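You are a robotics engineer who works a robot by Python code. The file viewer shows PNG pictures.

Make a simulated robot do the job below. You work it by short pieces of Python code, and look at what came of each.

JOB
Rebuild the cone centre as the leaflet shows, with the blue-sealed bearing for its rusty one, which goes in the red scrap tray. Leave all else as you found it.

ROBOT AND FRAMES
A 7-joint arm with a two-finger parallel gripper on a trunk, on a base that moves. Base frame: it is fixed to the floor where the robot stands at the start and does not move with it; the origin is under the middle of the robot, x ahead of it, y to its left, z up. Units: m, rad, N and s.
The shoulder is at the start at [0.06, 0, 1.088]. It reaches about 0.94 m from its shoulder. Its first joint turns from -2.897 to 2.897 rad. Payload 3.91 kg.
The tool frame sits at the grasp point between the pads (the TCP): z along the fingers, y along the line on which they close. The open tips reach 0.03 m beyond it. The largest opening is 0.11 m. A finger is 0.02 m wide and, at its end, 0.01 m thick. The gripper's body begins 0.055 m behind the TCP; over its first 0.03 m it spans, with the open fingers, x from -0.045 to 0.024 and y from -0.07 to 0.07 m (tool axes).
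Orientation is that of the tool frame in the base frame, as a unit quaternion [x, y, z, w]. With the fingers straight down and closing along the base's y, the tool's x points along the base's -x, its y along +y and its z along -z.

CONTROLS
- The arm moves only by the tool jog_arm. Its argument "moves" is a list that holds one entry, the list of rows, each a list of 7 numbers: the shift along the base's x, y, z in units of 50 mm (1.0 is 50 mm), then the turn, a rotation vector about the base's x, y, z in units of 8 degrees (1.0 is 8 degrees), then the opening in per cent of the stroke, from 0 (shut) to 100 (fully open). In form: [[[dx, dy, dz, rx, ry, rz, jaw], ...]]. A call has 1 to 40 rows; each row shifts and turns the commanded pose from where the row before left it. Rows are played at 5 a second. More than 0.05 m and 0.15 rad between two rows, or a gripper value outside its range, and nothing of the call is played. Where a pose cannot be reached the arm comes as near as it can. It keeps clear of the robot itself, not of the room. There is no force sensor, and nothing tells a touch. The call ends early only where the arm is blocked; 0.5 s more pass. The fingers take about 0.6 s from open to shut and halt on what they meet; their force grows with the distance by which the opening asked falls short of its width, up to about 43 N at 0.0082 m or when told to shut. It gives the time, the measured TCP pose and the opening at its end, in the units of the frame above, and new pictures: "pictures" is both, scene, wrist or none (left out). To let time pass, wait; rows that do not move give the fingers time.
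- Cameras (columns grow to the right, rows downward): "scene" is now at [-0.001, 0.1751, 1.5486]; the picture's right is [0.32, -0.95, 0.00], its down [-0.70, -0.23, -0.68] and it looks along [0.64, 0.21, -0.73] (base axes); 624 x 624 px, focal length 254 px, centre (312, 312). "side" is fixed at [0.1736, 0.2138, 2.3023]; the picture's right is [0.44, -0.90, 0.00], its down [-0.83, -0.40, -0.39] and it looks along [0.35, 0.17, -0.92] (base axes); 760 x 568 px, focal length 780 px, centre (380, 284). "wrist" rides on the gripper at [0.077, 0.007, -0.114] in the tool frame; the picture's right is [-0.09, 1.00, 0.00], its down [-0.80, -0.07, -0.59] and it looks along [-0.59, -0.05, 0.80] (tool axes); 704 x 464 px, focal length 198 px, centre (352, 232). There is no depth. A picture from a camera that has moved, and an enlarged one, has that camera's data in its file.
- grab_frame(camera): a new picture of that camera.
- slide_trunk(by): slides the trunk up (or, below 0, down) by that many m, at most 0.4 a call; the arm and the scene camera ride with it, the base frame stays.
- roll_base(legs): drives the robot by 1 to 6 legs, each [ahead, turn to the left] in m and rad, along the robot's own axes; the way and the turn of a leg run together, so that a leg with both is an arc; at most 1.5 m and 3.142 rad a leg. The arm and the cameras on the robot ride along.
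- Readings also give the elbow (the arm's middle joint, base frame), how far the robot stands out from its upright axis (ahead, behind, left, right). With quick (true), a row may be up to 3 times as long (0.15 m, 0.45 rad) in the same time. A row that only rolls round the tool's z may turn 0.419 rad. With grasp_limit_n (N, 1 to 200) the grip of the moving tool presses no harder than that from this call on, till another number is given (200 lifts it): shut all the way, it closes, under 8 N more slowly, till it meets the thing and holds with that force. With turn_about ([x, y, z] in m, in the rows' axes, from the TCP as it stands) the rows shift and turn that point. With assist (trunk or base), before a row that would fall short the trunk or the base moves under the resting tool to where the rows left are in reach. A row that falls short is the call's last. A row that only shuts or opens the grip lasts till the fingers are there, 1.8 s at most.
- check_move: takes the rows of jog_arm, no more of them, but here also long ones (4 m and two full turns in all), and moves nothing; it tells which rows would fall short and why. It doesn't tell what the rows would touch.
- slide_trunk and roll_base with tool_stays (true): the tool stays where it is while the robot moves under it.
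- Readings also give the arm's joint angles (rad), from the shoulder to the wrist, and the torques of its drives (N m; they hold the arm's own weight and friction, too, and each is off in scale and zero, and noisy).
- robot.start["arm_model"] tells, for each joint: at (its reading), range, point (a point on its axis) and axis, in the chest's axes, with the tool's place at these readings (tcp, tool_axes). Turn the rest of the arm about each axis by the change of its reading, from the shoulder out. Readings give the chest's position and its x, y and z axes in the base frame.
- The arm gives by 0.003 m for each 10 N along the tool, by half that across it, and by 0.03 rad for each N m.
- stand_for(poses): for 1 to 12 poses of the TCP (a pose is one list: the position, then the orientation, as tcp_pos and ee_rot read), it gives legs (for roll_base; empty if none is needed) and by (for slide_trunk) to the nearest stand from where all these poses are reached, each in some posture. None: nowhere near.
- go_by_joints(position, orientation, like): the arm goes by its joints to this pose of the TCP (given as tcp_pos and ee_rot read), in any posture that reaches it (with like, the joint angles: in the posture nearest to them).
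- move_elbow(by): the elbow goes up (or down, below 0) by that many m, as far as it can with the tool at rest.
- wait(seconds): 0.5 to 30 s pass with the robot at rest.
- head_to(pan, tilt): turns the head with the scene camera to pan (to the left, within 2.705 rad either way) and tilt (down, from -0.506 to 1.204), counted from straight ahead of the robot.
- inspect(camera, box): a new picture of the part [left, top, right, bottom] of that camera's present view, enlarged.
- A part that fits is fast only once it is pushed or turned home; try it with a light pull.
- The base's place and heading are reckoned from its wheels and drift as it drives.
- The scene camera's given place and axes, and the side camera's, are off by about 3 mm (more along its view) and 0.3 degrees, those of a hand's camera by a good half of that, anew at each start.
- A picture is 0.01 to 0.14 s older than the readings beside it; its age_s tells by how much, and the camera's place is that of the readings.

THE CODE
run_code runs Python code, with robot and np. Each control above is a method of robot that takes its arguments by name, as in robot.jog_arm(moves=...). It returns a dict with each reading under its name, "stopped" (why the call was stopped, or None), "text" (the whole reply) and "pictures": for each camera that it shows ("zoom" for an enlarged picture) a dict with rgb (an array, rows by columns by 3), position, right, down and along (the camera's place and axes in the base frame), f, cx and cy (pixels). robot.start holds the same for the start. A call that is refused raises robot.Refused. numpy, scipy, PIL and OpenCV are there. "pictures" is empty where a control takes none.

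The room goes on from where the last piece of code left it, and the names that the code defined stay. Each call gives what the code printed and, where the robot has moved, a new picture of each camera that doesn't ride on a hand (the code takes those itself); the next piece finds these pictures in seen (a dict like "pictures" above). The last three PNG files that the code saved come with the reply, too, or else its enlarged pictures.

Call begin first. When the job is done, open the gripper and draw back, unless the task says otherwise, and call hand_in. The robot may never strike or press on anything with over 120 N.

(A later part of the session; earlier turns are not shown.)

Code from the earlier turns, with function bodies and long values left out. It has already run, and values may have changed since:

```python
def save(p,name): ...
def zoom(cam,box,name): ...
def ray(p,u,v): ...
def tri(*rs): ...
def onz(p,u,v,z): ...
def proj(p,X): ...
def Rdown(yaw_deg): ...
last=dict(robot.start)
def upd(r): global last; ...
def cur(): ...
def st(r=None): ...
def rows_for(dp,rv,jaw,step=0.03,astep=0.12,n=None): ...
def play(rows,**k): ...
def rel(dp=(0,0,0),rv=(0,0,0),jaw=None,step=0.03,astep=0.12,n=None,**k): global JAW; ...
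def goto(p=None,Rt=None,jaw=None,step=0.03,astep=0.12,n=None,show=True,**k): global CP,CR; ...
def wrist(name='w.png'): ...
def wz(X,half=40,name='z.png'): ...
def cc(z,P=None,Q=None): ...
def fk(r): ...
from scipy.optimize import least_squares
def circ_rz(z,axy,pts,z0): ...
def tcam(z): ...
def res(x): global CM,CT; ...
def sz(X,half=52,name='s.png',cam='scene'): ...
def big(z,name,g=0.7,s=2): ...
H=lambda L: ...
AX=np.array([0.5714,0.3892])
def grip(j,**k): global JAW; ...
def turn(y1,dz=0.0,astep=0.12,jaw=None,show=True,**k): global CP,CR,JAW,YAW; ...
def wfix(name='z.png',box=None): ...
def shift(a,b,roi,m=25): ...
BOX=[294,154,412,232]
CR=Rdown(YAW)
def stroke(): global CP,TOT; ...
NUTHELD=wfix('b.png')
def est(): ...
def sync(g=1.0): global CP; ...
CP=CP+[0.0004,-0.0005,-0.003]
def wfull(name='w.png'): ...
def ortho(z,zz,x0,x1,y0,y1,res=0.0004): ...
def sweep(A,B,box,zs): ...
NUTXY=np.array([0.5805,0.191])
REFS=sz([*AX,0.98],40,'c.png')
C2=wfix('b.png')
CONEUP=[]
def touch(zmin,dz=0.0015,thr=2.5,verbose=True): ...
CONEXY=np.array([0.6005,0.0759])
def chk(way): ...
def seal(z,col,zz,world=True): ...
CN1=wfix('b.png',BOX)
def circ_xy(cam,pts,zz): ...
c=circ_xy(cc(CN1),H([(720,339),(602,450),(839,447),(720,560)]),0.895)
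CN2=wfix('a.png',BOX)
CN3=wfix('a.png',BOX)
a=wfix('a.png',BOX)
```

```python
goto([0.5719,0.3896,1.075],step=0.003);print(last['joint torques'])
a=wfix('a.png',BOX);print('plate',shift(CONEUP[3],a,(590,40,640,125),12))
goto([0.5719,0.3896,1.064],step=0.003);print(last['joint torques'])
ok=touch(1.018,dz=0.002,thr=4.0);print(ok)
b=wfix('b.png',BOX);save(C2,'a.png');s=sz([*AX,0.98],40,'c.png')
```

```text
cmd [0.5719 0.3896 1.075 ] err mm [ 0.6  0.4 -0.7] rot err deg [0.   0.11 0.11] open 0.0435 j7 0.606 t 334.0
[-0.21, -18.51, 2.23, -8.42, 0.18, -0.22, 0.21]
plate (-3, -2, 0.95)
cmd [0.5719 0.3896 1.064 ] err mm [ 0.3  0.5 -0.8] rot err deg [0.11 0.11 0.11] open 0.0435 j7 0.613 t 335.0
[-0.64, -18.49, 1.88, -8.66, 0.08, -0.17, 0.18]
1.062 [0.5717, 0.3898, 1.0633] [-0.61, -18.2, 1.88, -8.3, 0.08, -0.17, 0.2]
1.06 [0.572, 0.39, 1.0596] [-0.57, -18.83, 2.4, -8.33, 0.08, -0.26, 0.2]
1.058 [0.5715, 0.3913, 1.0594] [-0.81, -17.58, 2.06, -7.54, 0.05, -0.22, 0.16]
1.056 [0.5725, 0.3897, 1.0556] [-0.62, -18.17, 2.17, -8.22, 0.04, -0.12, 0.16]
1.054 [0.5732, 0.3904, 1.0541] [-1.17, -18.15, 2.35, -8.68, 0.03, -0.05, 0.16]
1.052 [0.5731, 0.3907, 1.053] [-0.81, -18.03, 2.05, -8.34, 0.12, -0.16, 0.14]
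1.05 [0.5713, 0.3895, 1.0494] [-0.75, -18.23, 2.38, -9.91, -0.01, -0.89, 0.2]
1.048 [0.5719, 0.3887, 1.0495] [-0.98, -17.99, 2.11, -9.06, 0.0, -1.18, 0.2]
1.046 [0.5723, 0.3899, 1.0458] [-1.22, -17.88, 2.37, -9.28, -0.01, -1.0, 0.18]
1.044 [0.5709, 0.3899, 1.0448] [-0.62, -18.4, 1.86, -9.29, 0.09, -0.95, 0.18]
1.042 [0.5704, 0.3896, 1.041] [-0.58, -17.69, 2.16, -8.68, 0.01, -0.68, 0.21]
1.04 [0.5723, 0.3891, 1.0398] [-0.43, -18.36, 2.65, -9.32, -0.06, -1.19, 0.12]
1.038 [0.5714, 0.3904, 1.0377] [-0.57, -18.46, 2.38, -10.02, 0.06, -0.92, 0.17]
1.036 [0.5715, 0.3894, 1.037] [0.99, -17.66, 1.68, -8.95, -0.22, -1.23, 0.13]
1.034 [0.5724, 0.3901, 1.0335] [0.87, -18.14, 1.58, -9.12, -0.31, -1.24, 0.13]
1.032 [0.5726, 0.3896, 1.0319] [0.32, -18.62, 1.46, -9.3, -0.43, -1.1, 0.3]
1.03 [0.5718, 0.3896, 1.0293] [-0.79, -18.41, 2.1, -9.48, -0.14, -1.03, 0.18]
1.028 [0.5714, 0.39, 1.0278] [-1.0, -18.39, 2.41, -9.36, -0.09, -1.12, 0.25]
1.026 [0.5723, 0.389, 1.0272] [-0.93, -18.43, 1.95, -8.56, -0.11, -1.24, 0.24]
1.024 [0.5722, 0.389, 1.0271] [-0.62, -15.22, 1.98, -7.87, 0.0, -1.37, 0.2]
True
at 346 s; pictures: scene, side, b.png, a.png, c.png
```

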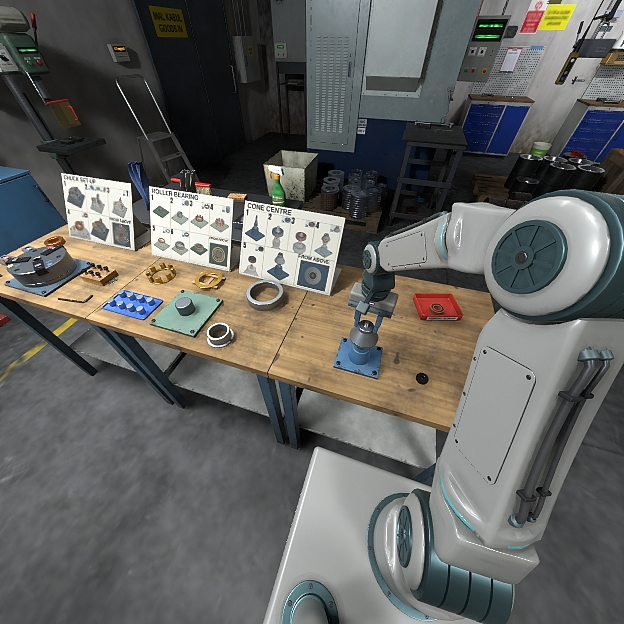

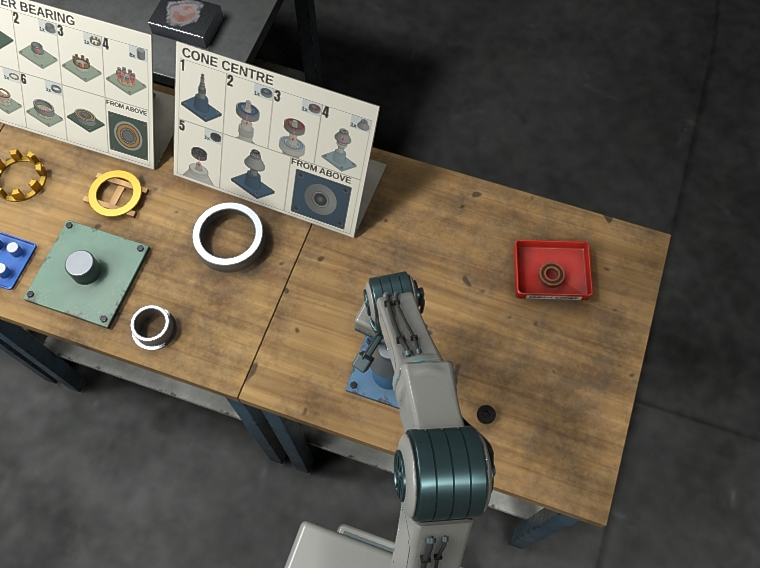

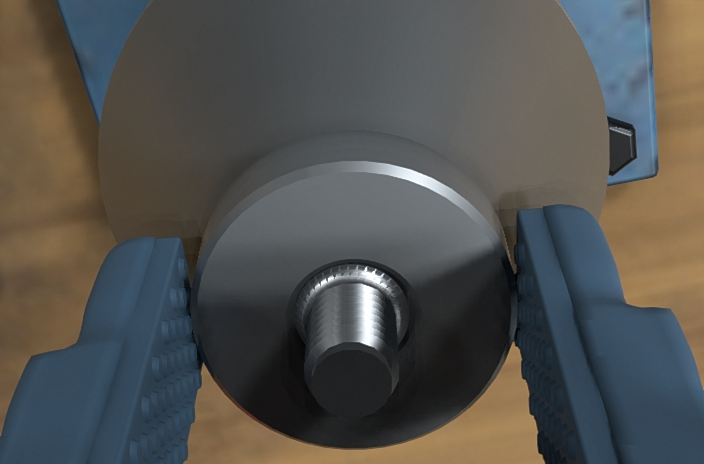

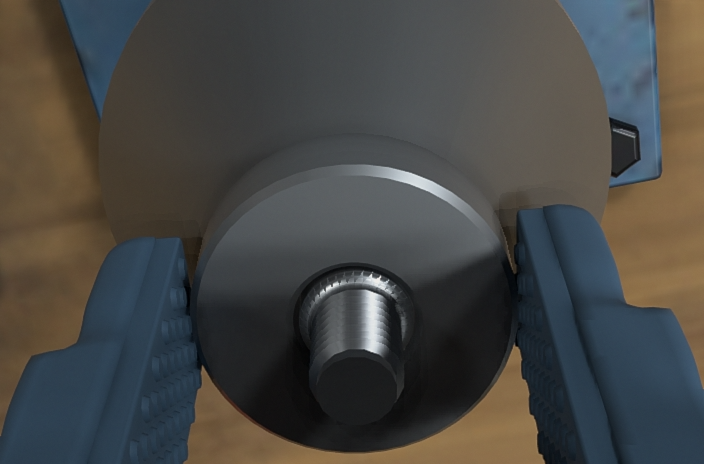

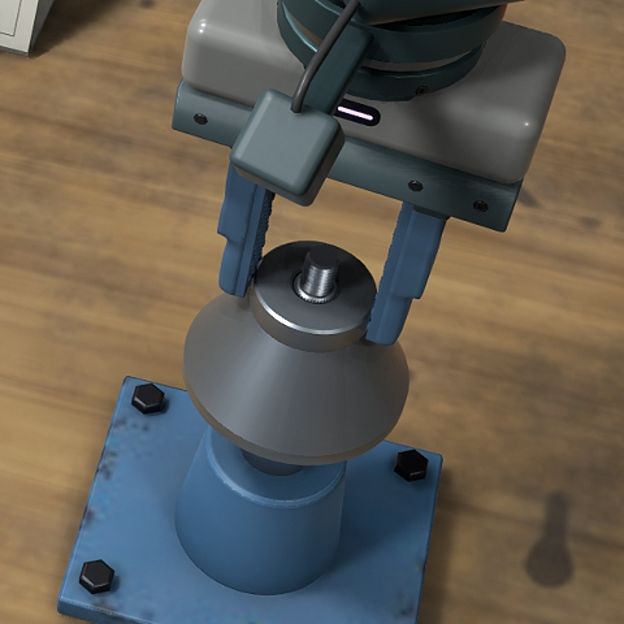

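```python
goto(CP-[0,0,0.002]);print(last['joint torques'])
goto(CP-[0,0,0.002]);print(last['joint torques'])
goto(CP+[0,0,0.005]);print(last['joint torques'])
grip(58)
goto([*CP[:2],1.045],step=0.005);sync(0.6)
C9=wfix('a.png',BOX);big(C9,'a.png',0.7)
s=sz([*AX,0.98],40,'c.png');save(REFS,'b.png')
print('cone',shift(REFS,s,(240,310,390,360),8),'tip',shift(REFS,s,(300,247,342,285),8),'bolt',shift(REFS,s,(125,378,172,420),8))
```

```text
cmd [0.5719 0.3896 1.022 ] err mm [ 0.3 -0.6  5.1] rot err deg [-0.11  0.11  0.23] open 0.0435 j7 0.654 t 346.2
[-1.06, -13.55, 1.83, -6.82, -0.01, -1.51, 0.23]
cmd [0.5719 0.3896 1.02  ] err mm [ 0.3 -0.6  7.1] rot err deg [-0.11  0.    0.34] open 0.0435 j7 0.653 t 346.6
[0.24, -11.24, 1.3, -5.69, -0.19, -1.51, 0.16]
cmd [0.5719 0.3896 1.025 ] err mm [ 0.4 -0.6  2.1] rot err deg [-0.11  0.11  0.34] open 0.0435 j7 0.651 t 347.0
[-0.25, -17.41, 2.8, -8.69, 0.1, -1.2, 0.11]
cmd [0.5719 0.3896 1.045 ] err mm [ 1.1  0.2 -0.8] rot err deg [-0.11  0.11  0.23] open 0.0634 j7 0.637 t 349.1
sync mm [ 1.   0.1 -0.4]
cone (0, -2, 0.99) tip (0, -1, 0.98) bolt (0, -1, 1.0)
at 349 s; pictures: scene, side, a.png, c.png, b.png
```

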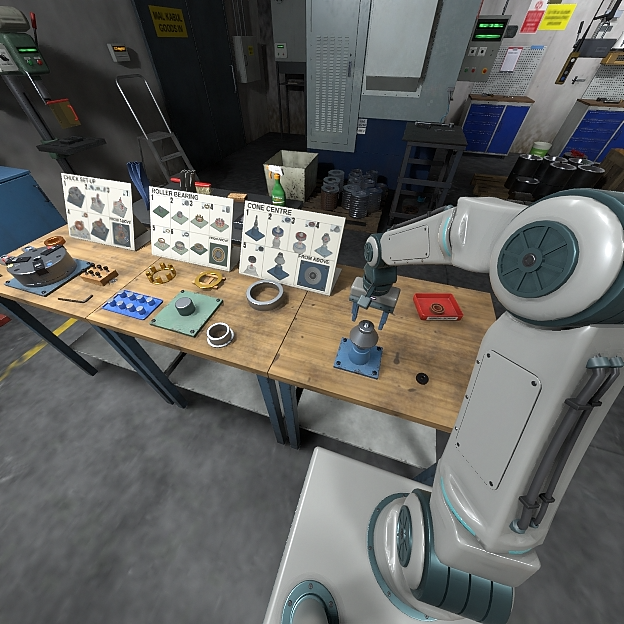

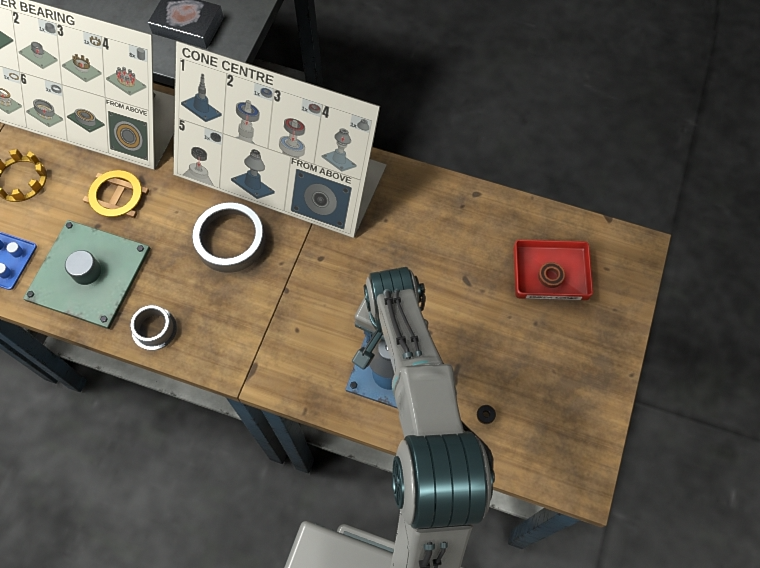

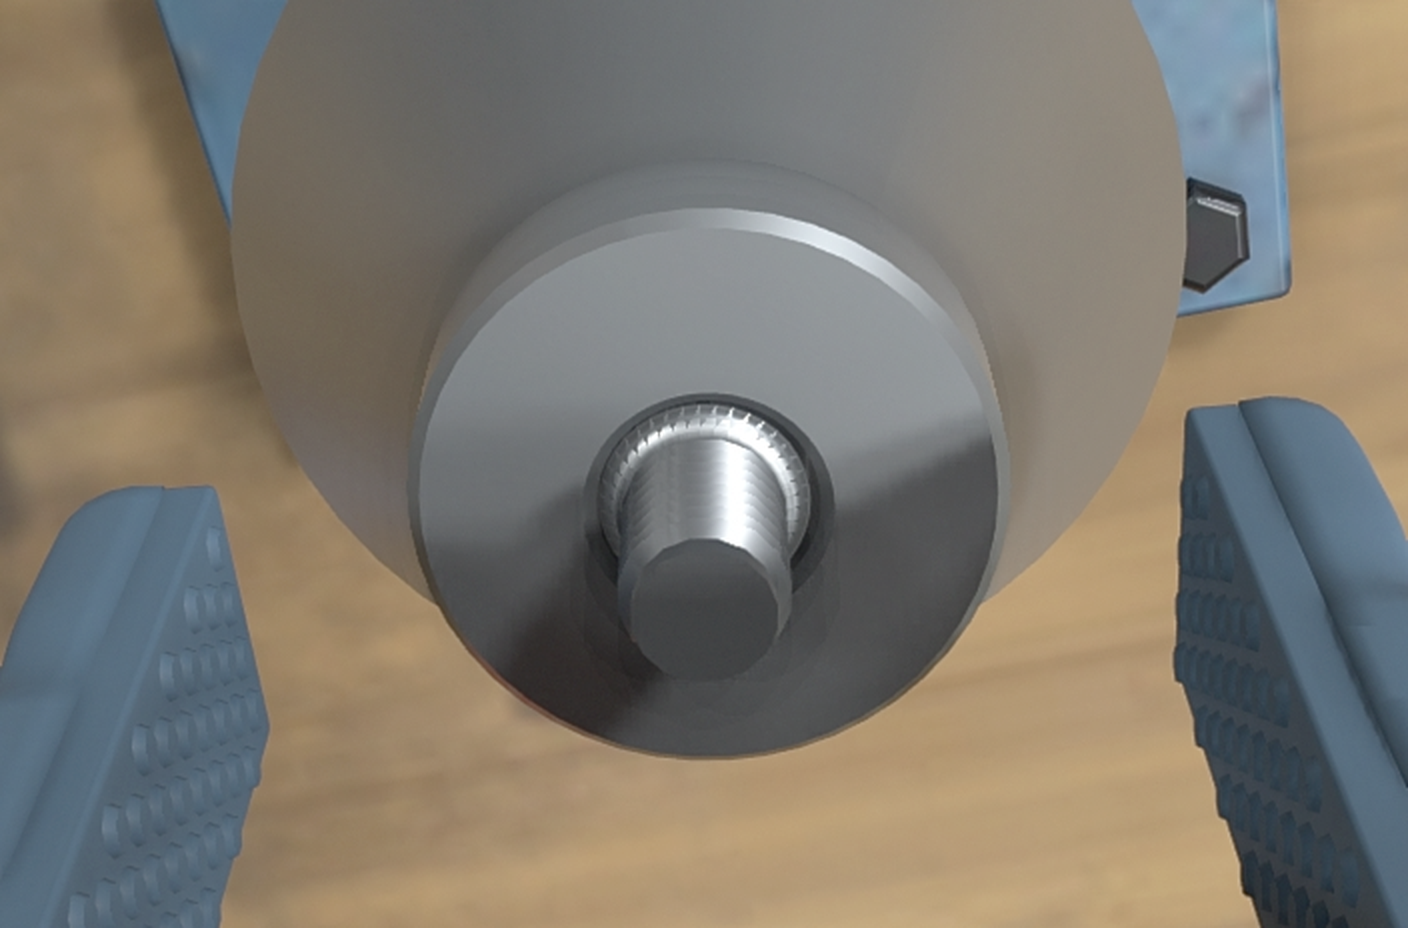

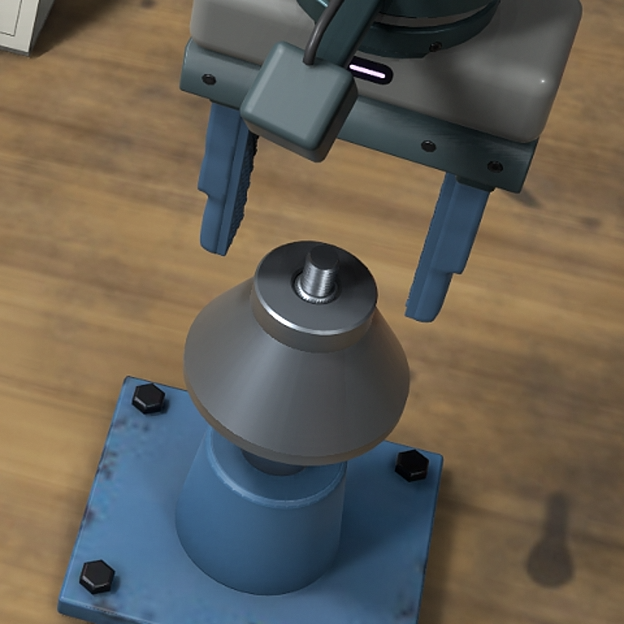

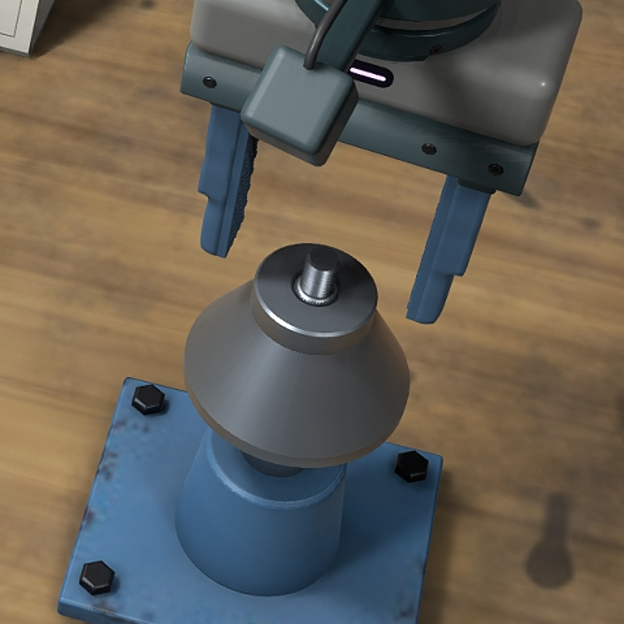

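```python
goto([*CP[:2],1.075],step=0.01);sync(0.3)
goto([*NUTXY,1.075],step=0.025,jaw=50);sync(0.3)
goto([*NUTXY,0.905],step=0.02);upd(robot.wait(seconds=0.7));sync(0.3)
N1=wfix('a.png',BOX);big(N1,'a.png',0.55)
```

```text
cmd [0.5725 0.3897 1.075 ] err mm [0.5 1.4 1.2] rot err deg [-0.11  0.11  0.34] open 0.0634 j7 0.618 t 350.3
sync mm [1.6 1.3 0.8]
cmd [0.5805 0.191  1.075 ] err mm [-0.5 -0.2  1.2] rot err deg [0.   0.11 0.34] open 0.0548 j7 0.093 t 352.5
sync mm [-0.6 -0.2  1.3]
cmd [0.5805 0.191  0.905 ] err mm [ 0.  -1.4 -0.1] rot err deg [-0.11  0.23  0.23] open 0.0548 j7 0.192 t 354.6
sync mm [-0.8 -2.2  1.4]
at 355 s; pictures: scene, side, a.png
```

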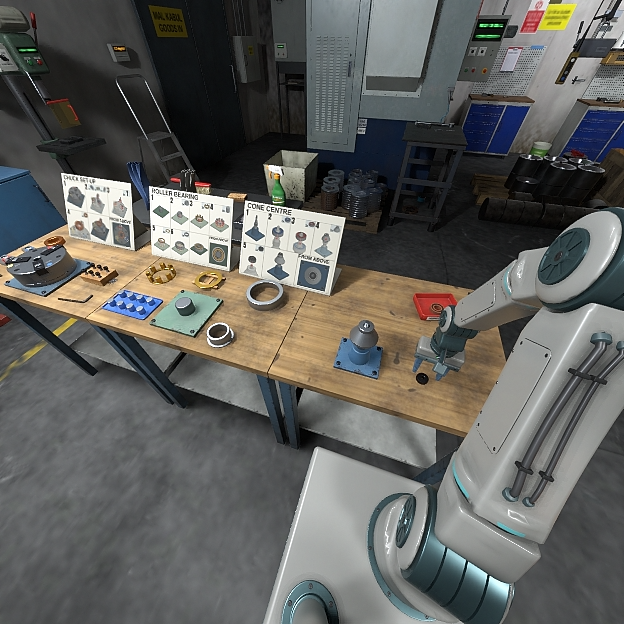

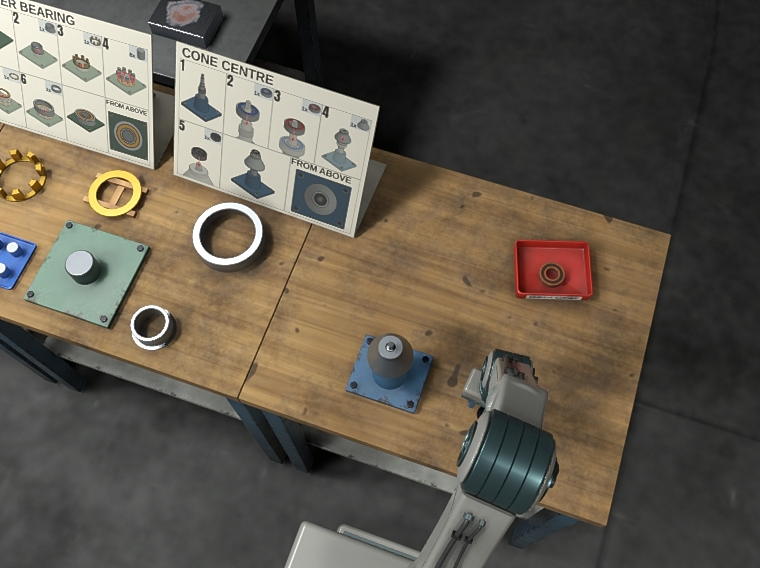

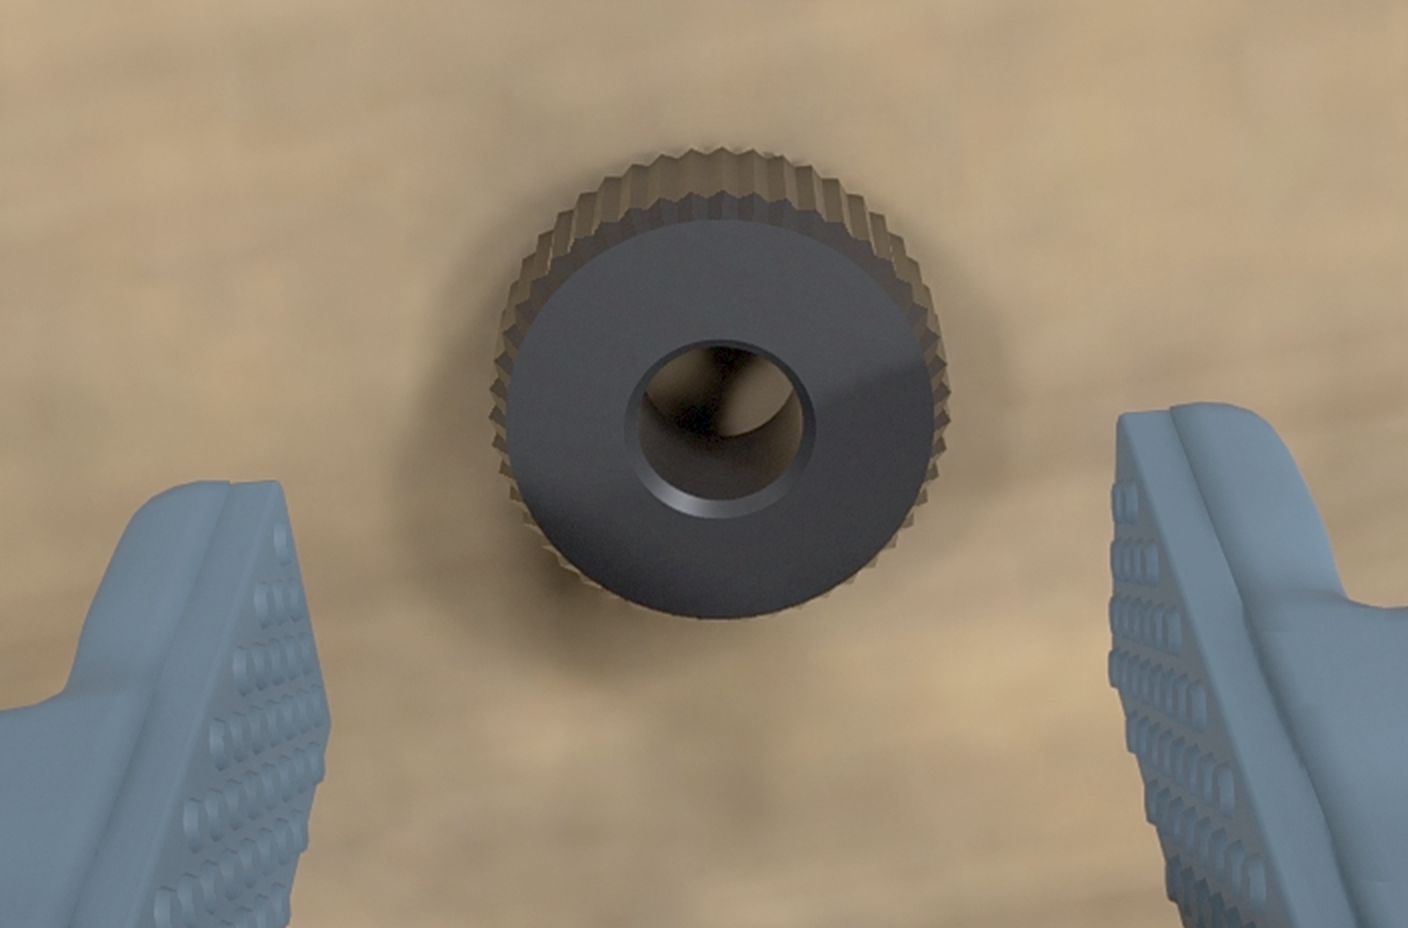

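```python
c=circ_xy(cc(N1),H([(720,339),(624,430),(816,428),(720,518)]),0.853);print(c,CP)
print('earlier in hand',circ_xy(tcam(NUTHELD),H([(705,558),(591,660),(820,657),(705,759)]),0.0163))
goto([c[0],c[1],0.8715],step=0.004)
N2=wfix('a.png',BOX);big(N2,'a.png',0.55)
```

```text
[0.5799 0.1915 0.0073] [0.5803 0.1903 0.9054]
earlier in hand [ 0.0011 -0.0001  0.0073]
cmd [0.5799 0.1915 0.8715] err mm [ 1.1 -1.2  0.2] rot err deg [-0.11  0.11  0.34] open 0.0548 j7 0.216 t 357.5
at 358 s; pictures: scene, side, a.png
```

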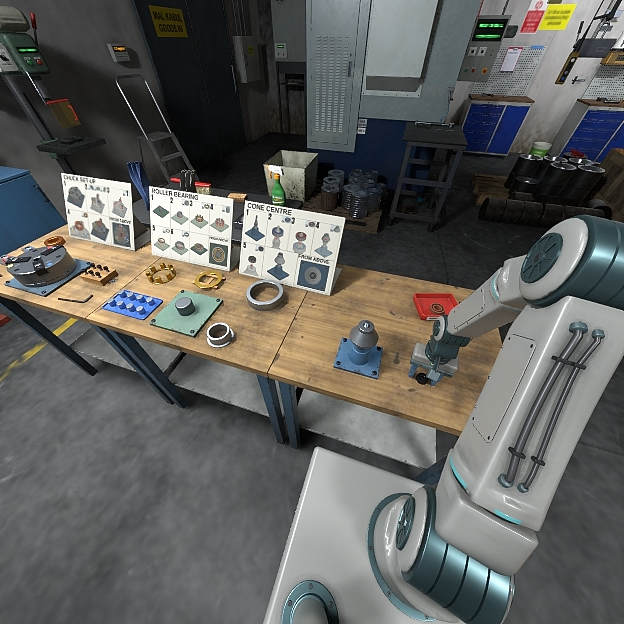

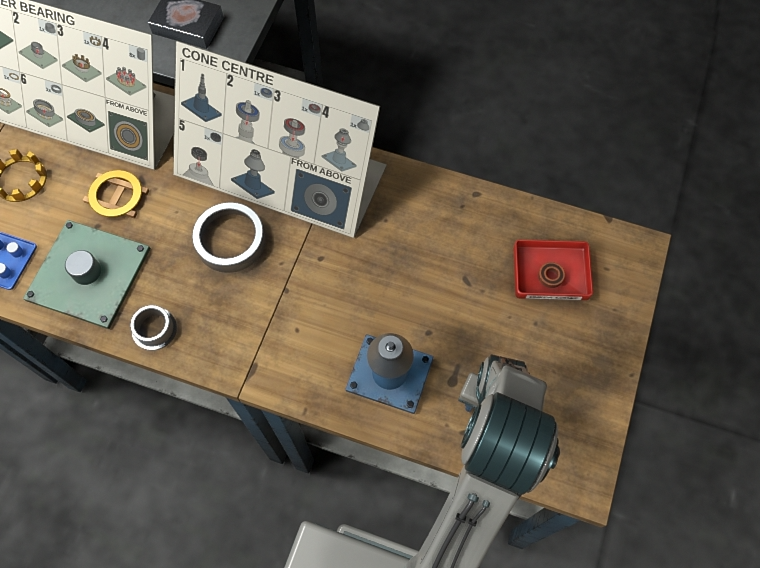

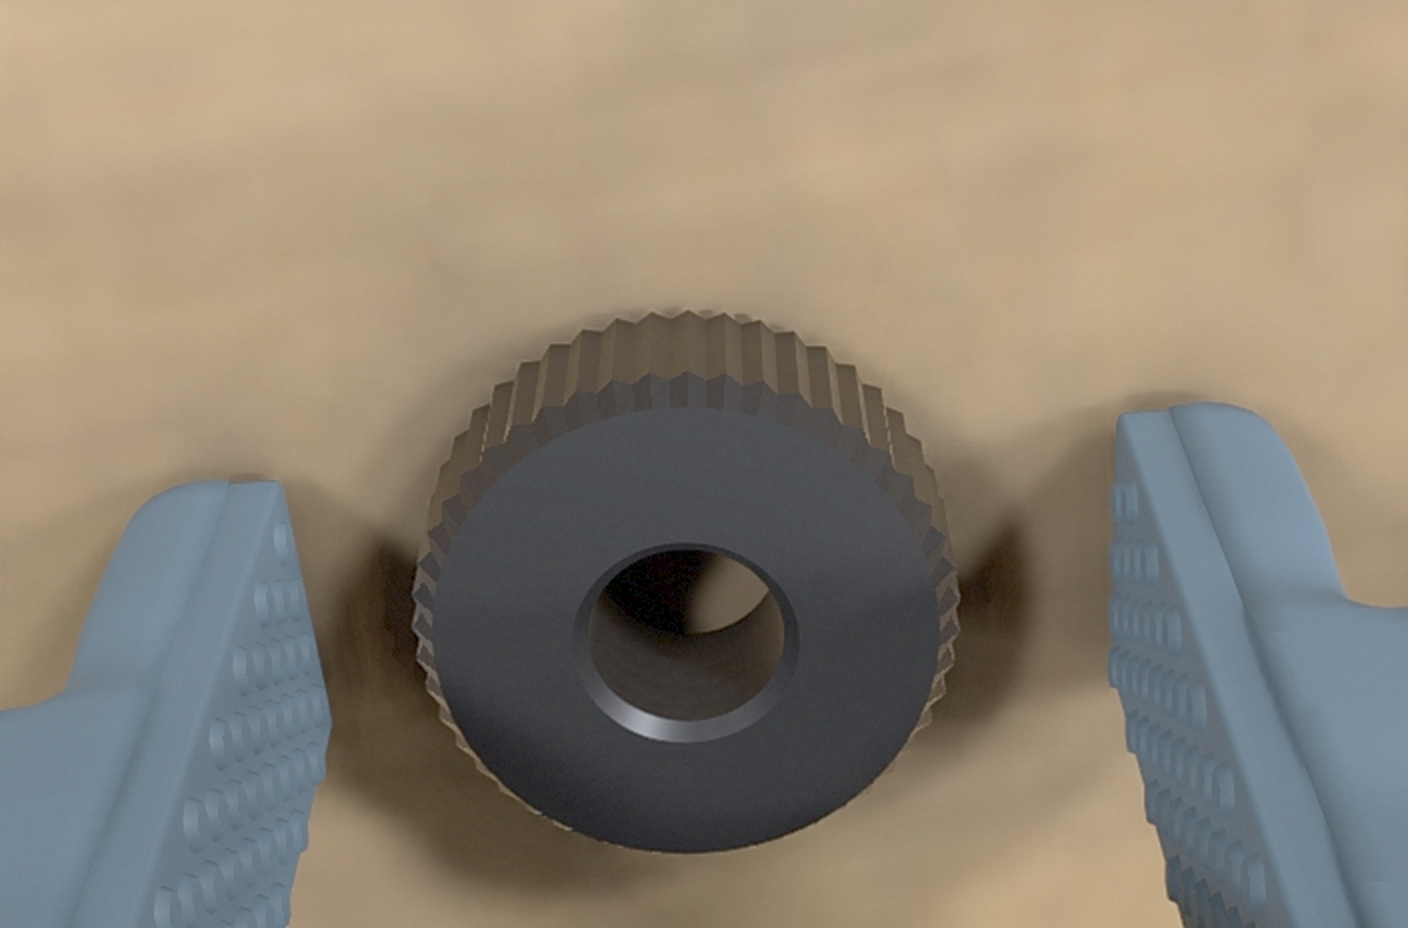

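```python
c=circ_xy(tcam(N2),H([(686,543),(572,643),(800,641),(686,742)]),0.0185);print(c)
goto(CP+[-c[0],c[1],0])
b=wfix('a.png',BOX);print(shift(N2,b,(260,250,420,400)))
grip(0);st()
goto(CP+[0,0,0.03],step=0.005)
N3=wfix('a.png',BOX);big(N3,'a.png',0.55);print(shift(N2,N3,(260,140,420,220)))
```

```text
[ 0.0011 -0.0013  0.0073]
cmd [0.5788 0.1902 0.8715] err mm [-0.3  0.3  0. ] rot err deg [-0.11  0.11  0.34] open 0.0548 j7 0.213 t 358.1
(13, 10, 0.98)
t 359.0 p [0.5785 0.1906 0.8714] eul [-0.11  0.11  0.34] open 0.0347 q [0.183, 0.583, 0.134, 2.166, -0.187, 0.403, 0.213] tau [-0.49, -16.23, 1.67, -2.52, 0.11, -0.09, 0.12] chest [0.1113, 0.164, 1.0859]
cmd [0.5788 0.1902 0.9015] err mm [1.  1.1 0.3] rot err deg [-0.11  0.11  0.34] open 0.0347 j7 0.22 t 360.8
(11, 13, 0.97)
at 361 s; pictures: scene, side, a.png
```

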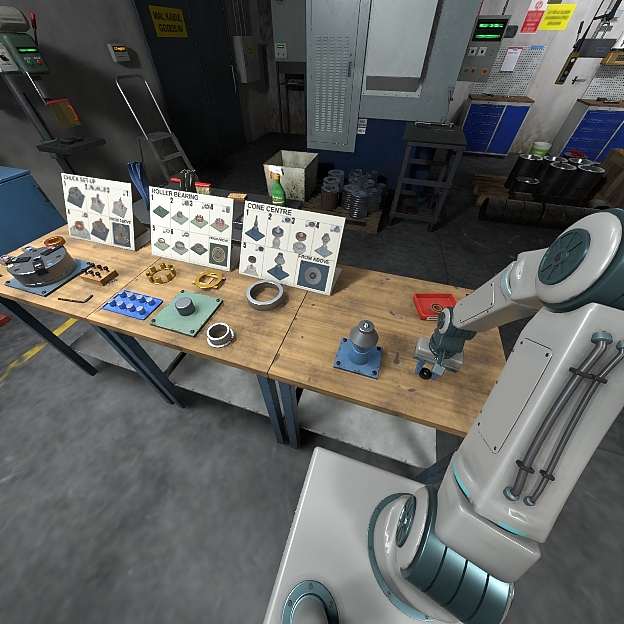

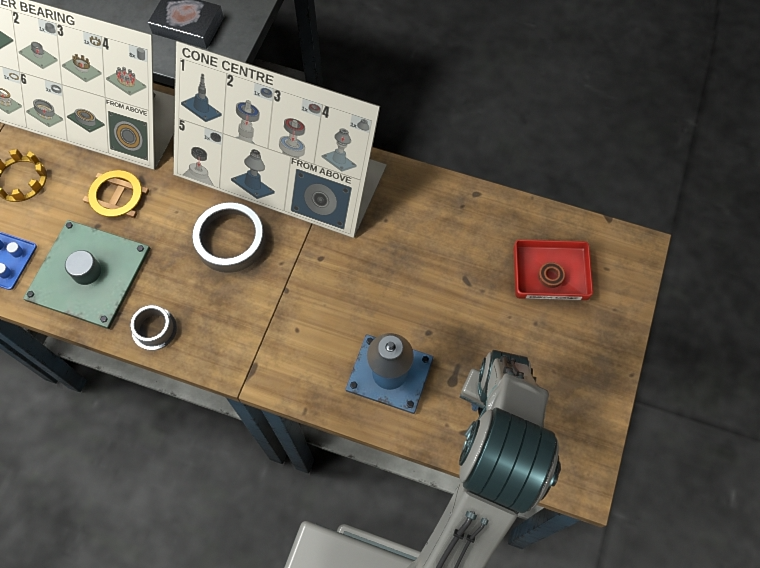

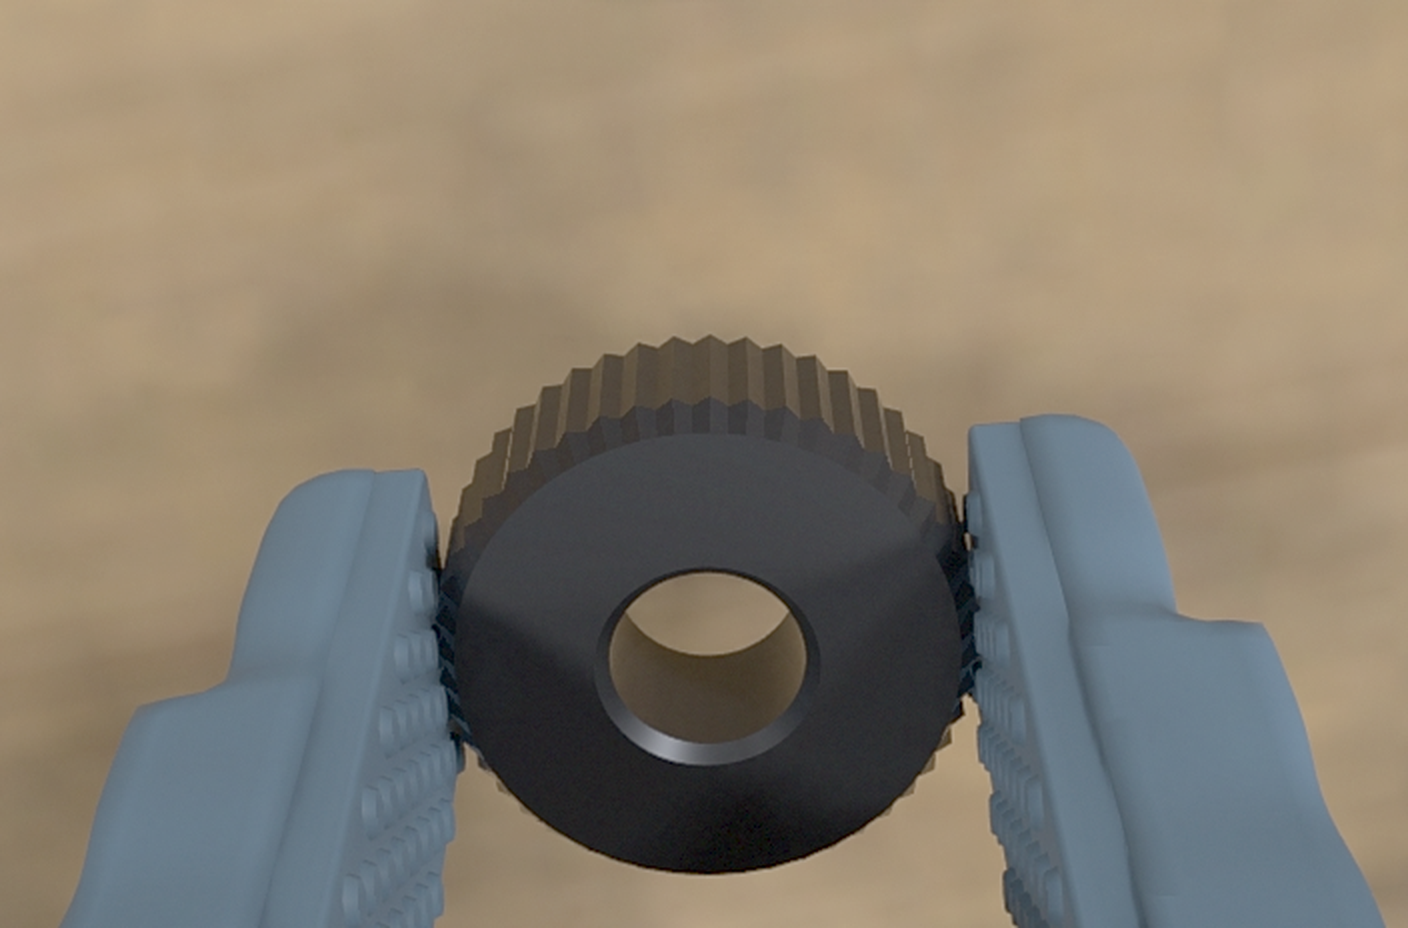

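```python
NH=circ_xy(tcam(N3),H([(708,567),(595,666),(821,664),(708,765)]),0.0185);print(NH)
goto([*CP[:2],1.08],step=0.025);sync(0.3)
goto([0.5714,0.3893,1.08],step=0.02);sync(0.3)
YAW=0;turn(150,0,astep=0.2);sync(0.3)
off=CR.apply([NH[0],NH[1],0])[:2]
goto([*(np.array([0.5714,0.3893])-off),1.06],step=0.004);sync(0.0)
N4=wfix('a.png',BOX);big(N4,'a.png',0.55)
s=sz([*AX,1.02],26,'b.png')
```

```text
[-0.0007 -0.      0.0073]
cmd [0.5788 0.1902 1.08  ] err mm [0.4 1.5 0.9] rot err deg [-0.11  0.11  0.34] open 0.0347 j7 0.096 t 363.5
sync mm [0.3 1.1 0.1]
cmd [0.5714 0.3893 1.08  ] err mm [ 0.9  0.9 -0.7] rot err deg [-0.11  0.11  0.34] open 0.0347 j7 0.609 t 366.0
sync mm [ 0.4  0.6 -0.7]
yaw 150 cmd z 1.0798 err [ 1.6 -0.6 -0.1] rot [ 0.17  0.19 -0.13] open 0.0347 j7 -1.785 tau [-0.35, -13.41, 3.99, -6.02, 0.15, -0.13, 0.2]
sync mm [ 1.   0.2 -0.2]
cmd [0.572  0.3889 1.06  ] err mm [0.4 0.7 0.2] rot err deg [ 0.17  0.19 -0.13] open 0.0347 j7 -1.765 t 371.0
sync mm [0.3 0.4 0.5]
at 371 s; pictures: scene, side, a.png, b.png
```

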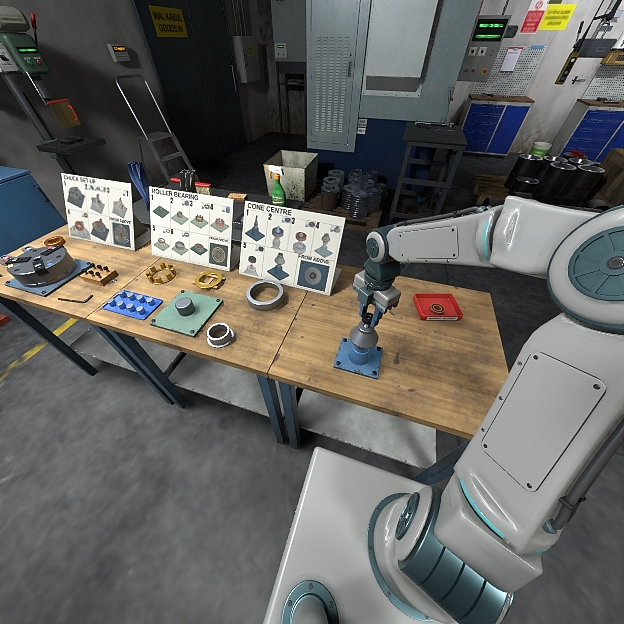

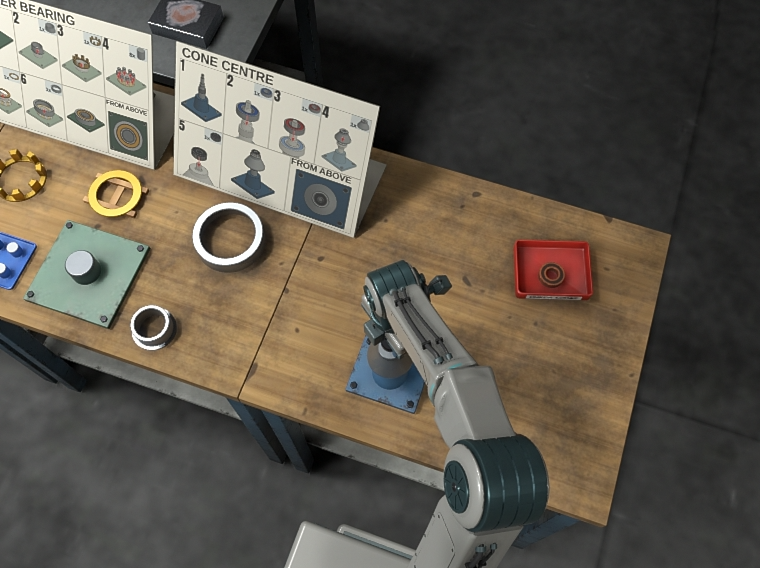

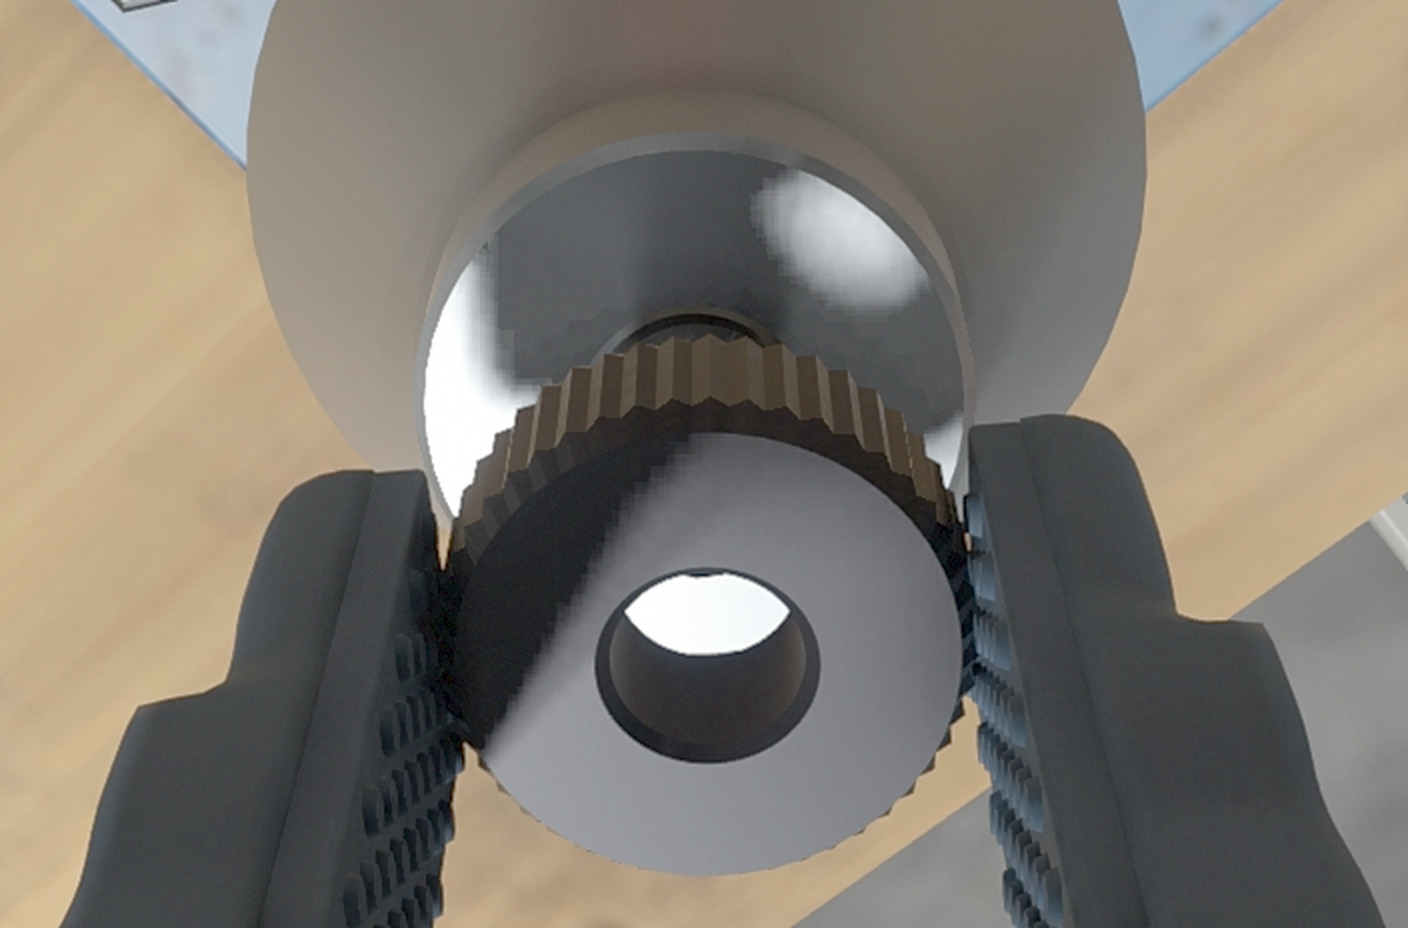

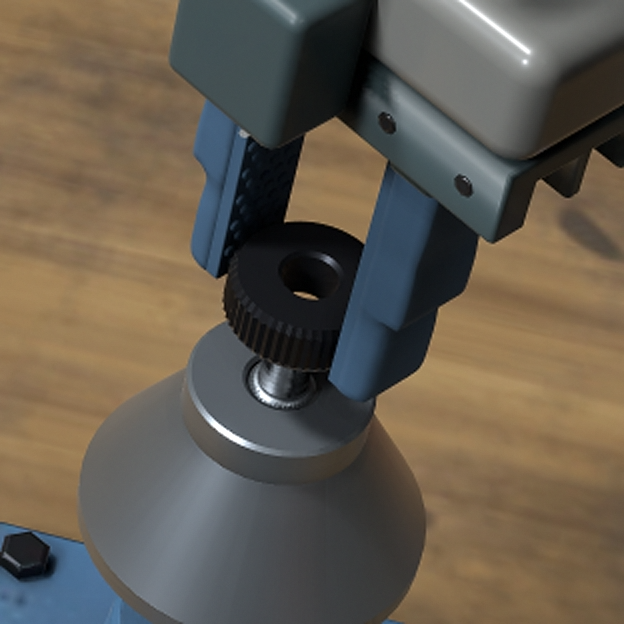

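```python
c=circ_xy(tcam(N4),H([(696,151),(425,400),(963,400),(490,240),(900,235)]),0.0534);print('neck',c)
print('tip far edge',onz(tcam(N4),703/2,577/2,0.038))
# the cone sits about (+0.3,+0.3) mm off the spindle axis
d=CR.apply([c[0]-NH[0],c[1]-NH[1],0])[:2]-np.array([0.0003,0.0002]);print(d)
goto(CP+[d[0],d[1],-0.002])
N5=wfix('a.png',BOX);print(shift(N4,N5,(230,50,480,130)))
ok=touch(1.040,dz=0.001,thr=2.0);print(ok)
N6=wfix('b.png',BOX);big(N6,'b.png',0.55)
s=sz([*AX,1.02],26,'c.png')
```

```text
neck [ 0.001  -0.0007  0.0205]
tip far edge [-0.0043 -0.0006  0.038 ]
[ 0.0016 -0.0005]
cmd [0.5736 0.3884 1.058 ] err mm [ 0.2 -0.5  0.8] rot err deg [ 0.17  0.19 -0.13] open 0.0347 j7 -1.763 t 372.2
(0, 14, 0.97)
1.057 [0.5735, 0.3886, 1.0573] [-1.28, -13.52, 3.97, -5.89, -0.02, -0.21, 0.15]
1.056 [0.5741, 0.3881, 1.0565] [-0.7, -13.22, 3.77, -5.16, 0.02, -0.24, 0.21]
1.055 [0.5723, 0.3884, 1.0556] [-0.71, -13.28, 4.13, -6.56, 0.06, -0.04, 0.24]
1.054 [0.5721, 0.3885, 1.0552] [-0.86, -13.12, 3.67, -6.05, -0.1, -0.19, 0.28]
1.053 [0.5736, 0.3886, 1.0528] [-0.78, -13.47, 3.71, -5.84, -0.03, -0.13, 0.16]
1.052 [0.5747, 0.3885, 1.0518] [-0.85, -12.79, 4.16, -5.6, -0.01, -0.17, 0.23]
1.051 [0.5724, 0.3888, 1.0526] [0.21, -13.43, 3.61, -5.28, -0.14, -0.01, 0.12]
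1.05 [0.5725, 0.3894, 1.05] [0.22, -13.56, 3.51, -6.67, -0.25, -0.22, 0.13]
1.049 [0.5725, 0.3893, 1.0499] [0.92, -14.09, 3.43, -5.47, -0.29, -0.11, 0.11]
1.048 [0.5737, 0.3887, 1.0483] [0.54, -12.45, 3.12, -5.37, -0.48, -0.17, 0.21]
1.047 [0.573, 0.3892, 1.0482] [0.64, -13.35, 2.8, -5.45, -0.44, -0.03, 0.21]
1.046 [0.573, 0.3883, 1.0464] [0.91, -14.56, 2.53, -5.66, -0.59, 0.16, 0.2]
1.045 [0.5721, 0.3887, 1.0448] [1.19, -13.93, 3.42, -5.16, -0.34, -0.09, 0.16]
1.044 [0.5721, 0.3887, 1.0448] [0.48, -11.74, 2.62, -5.57, -0.64, -0.37, 0.21]
1.043 [0.5721, 0.3887, 1.0448] [0.16, -10.76, 2.2, -3.95, -0.34, -0.05, 0.24]
True
at 379 s; pictures: scene, side, a.png, b.png, c.png
```

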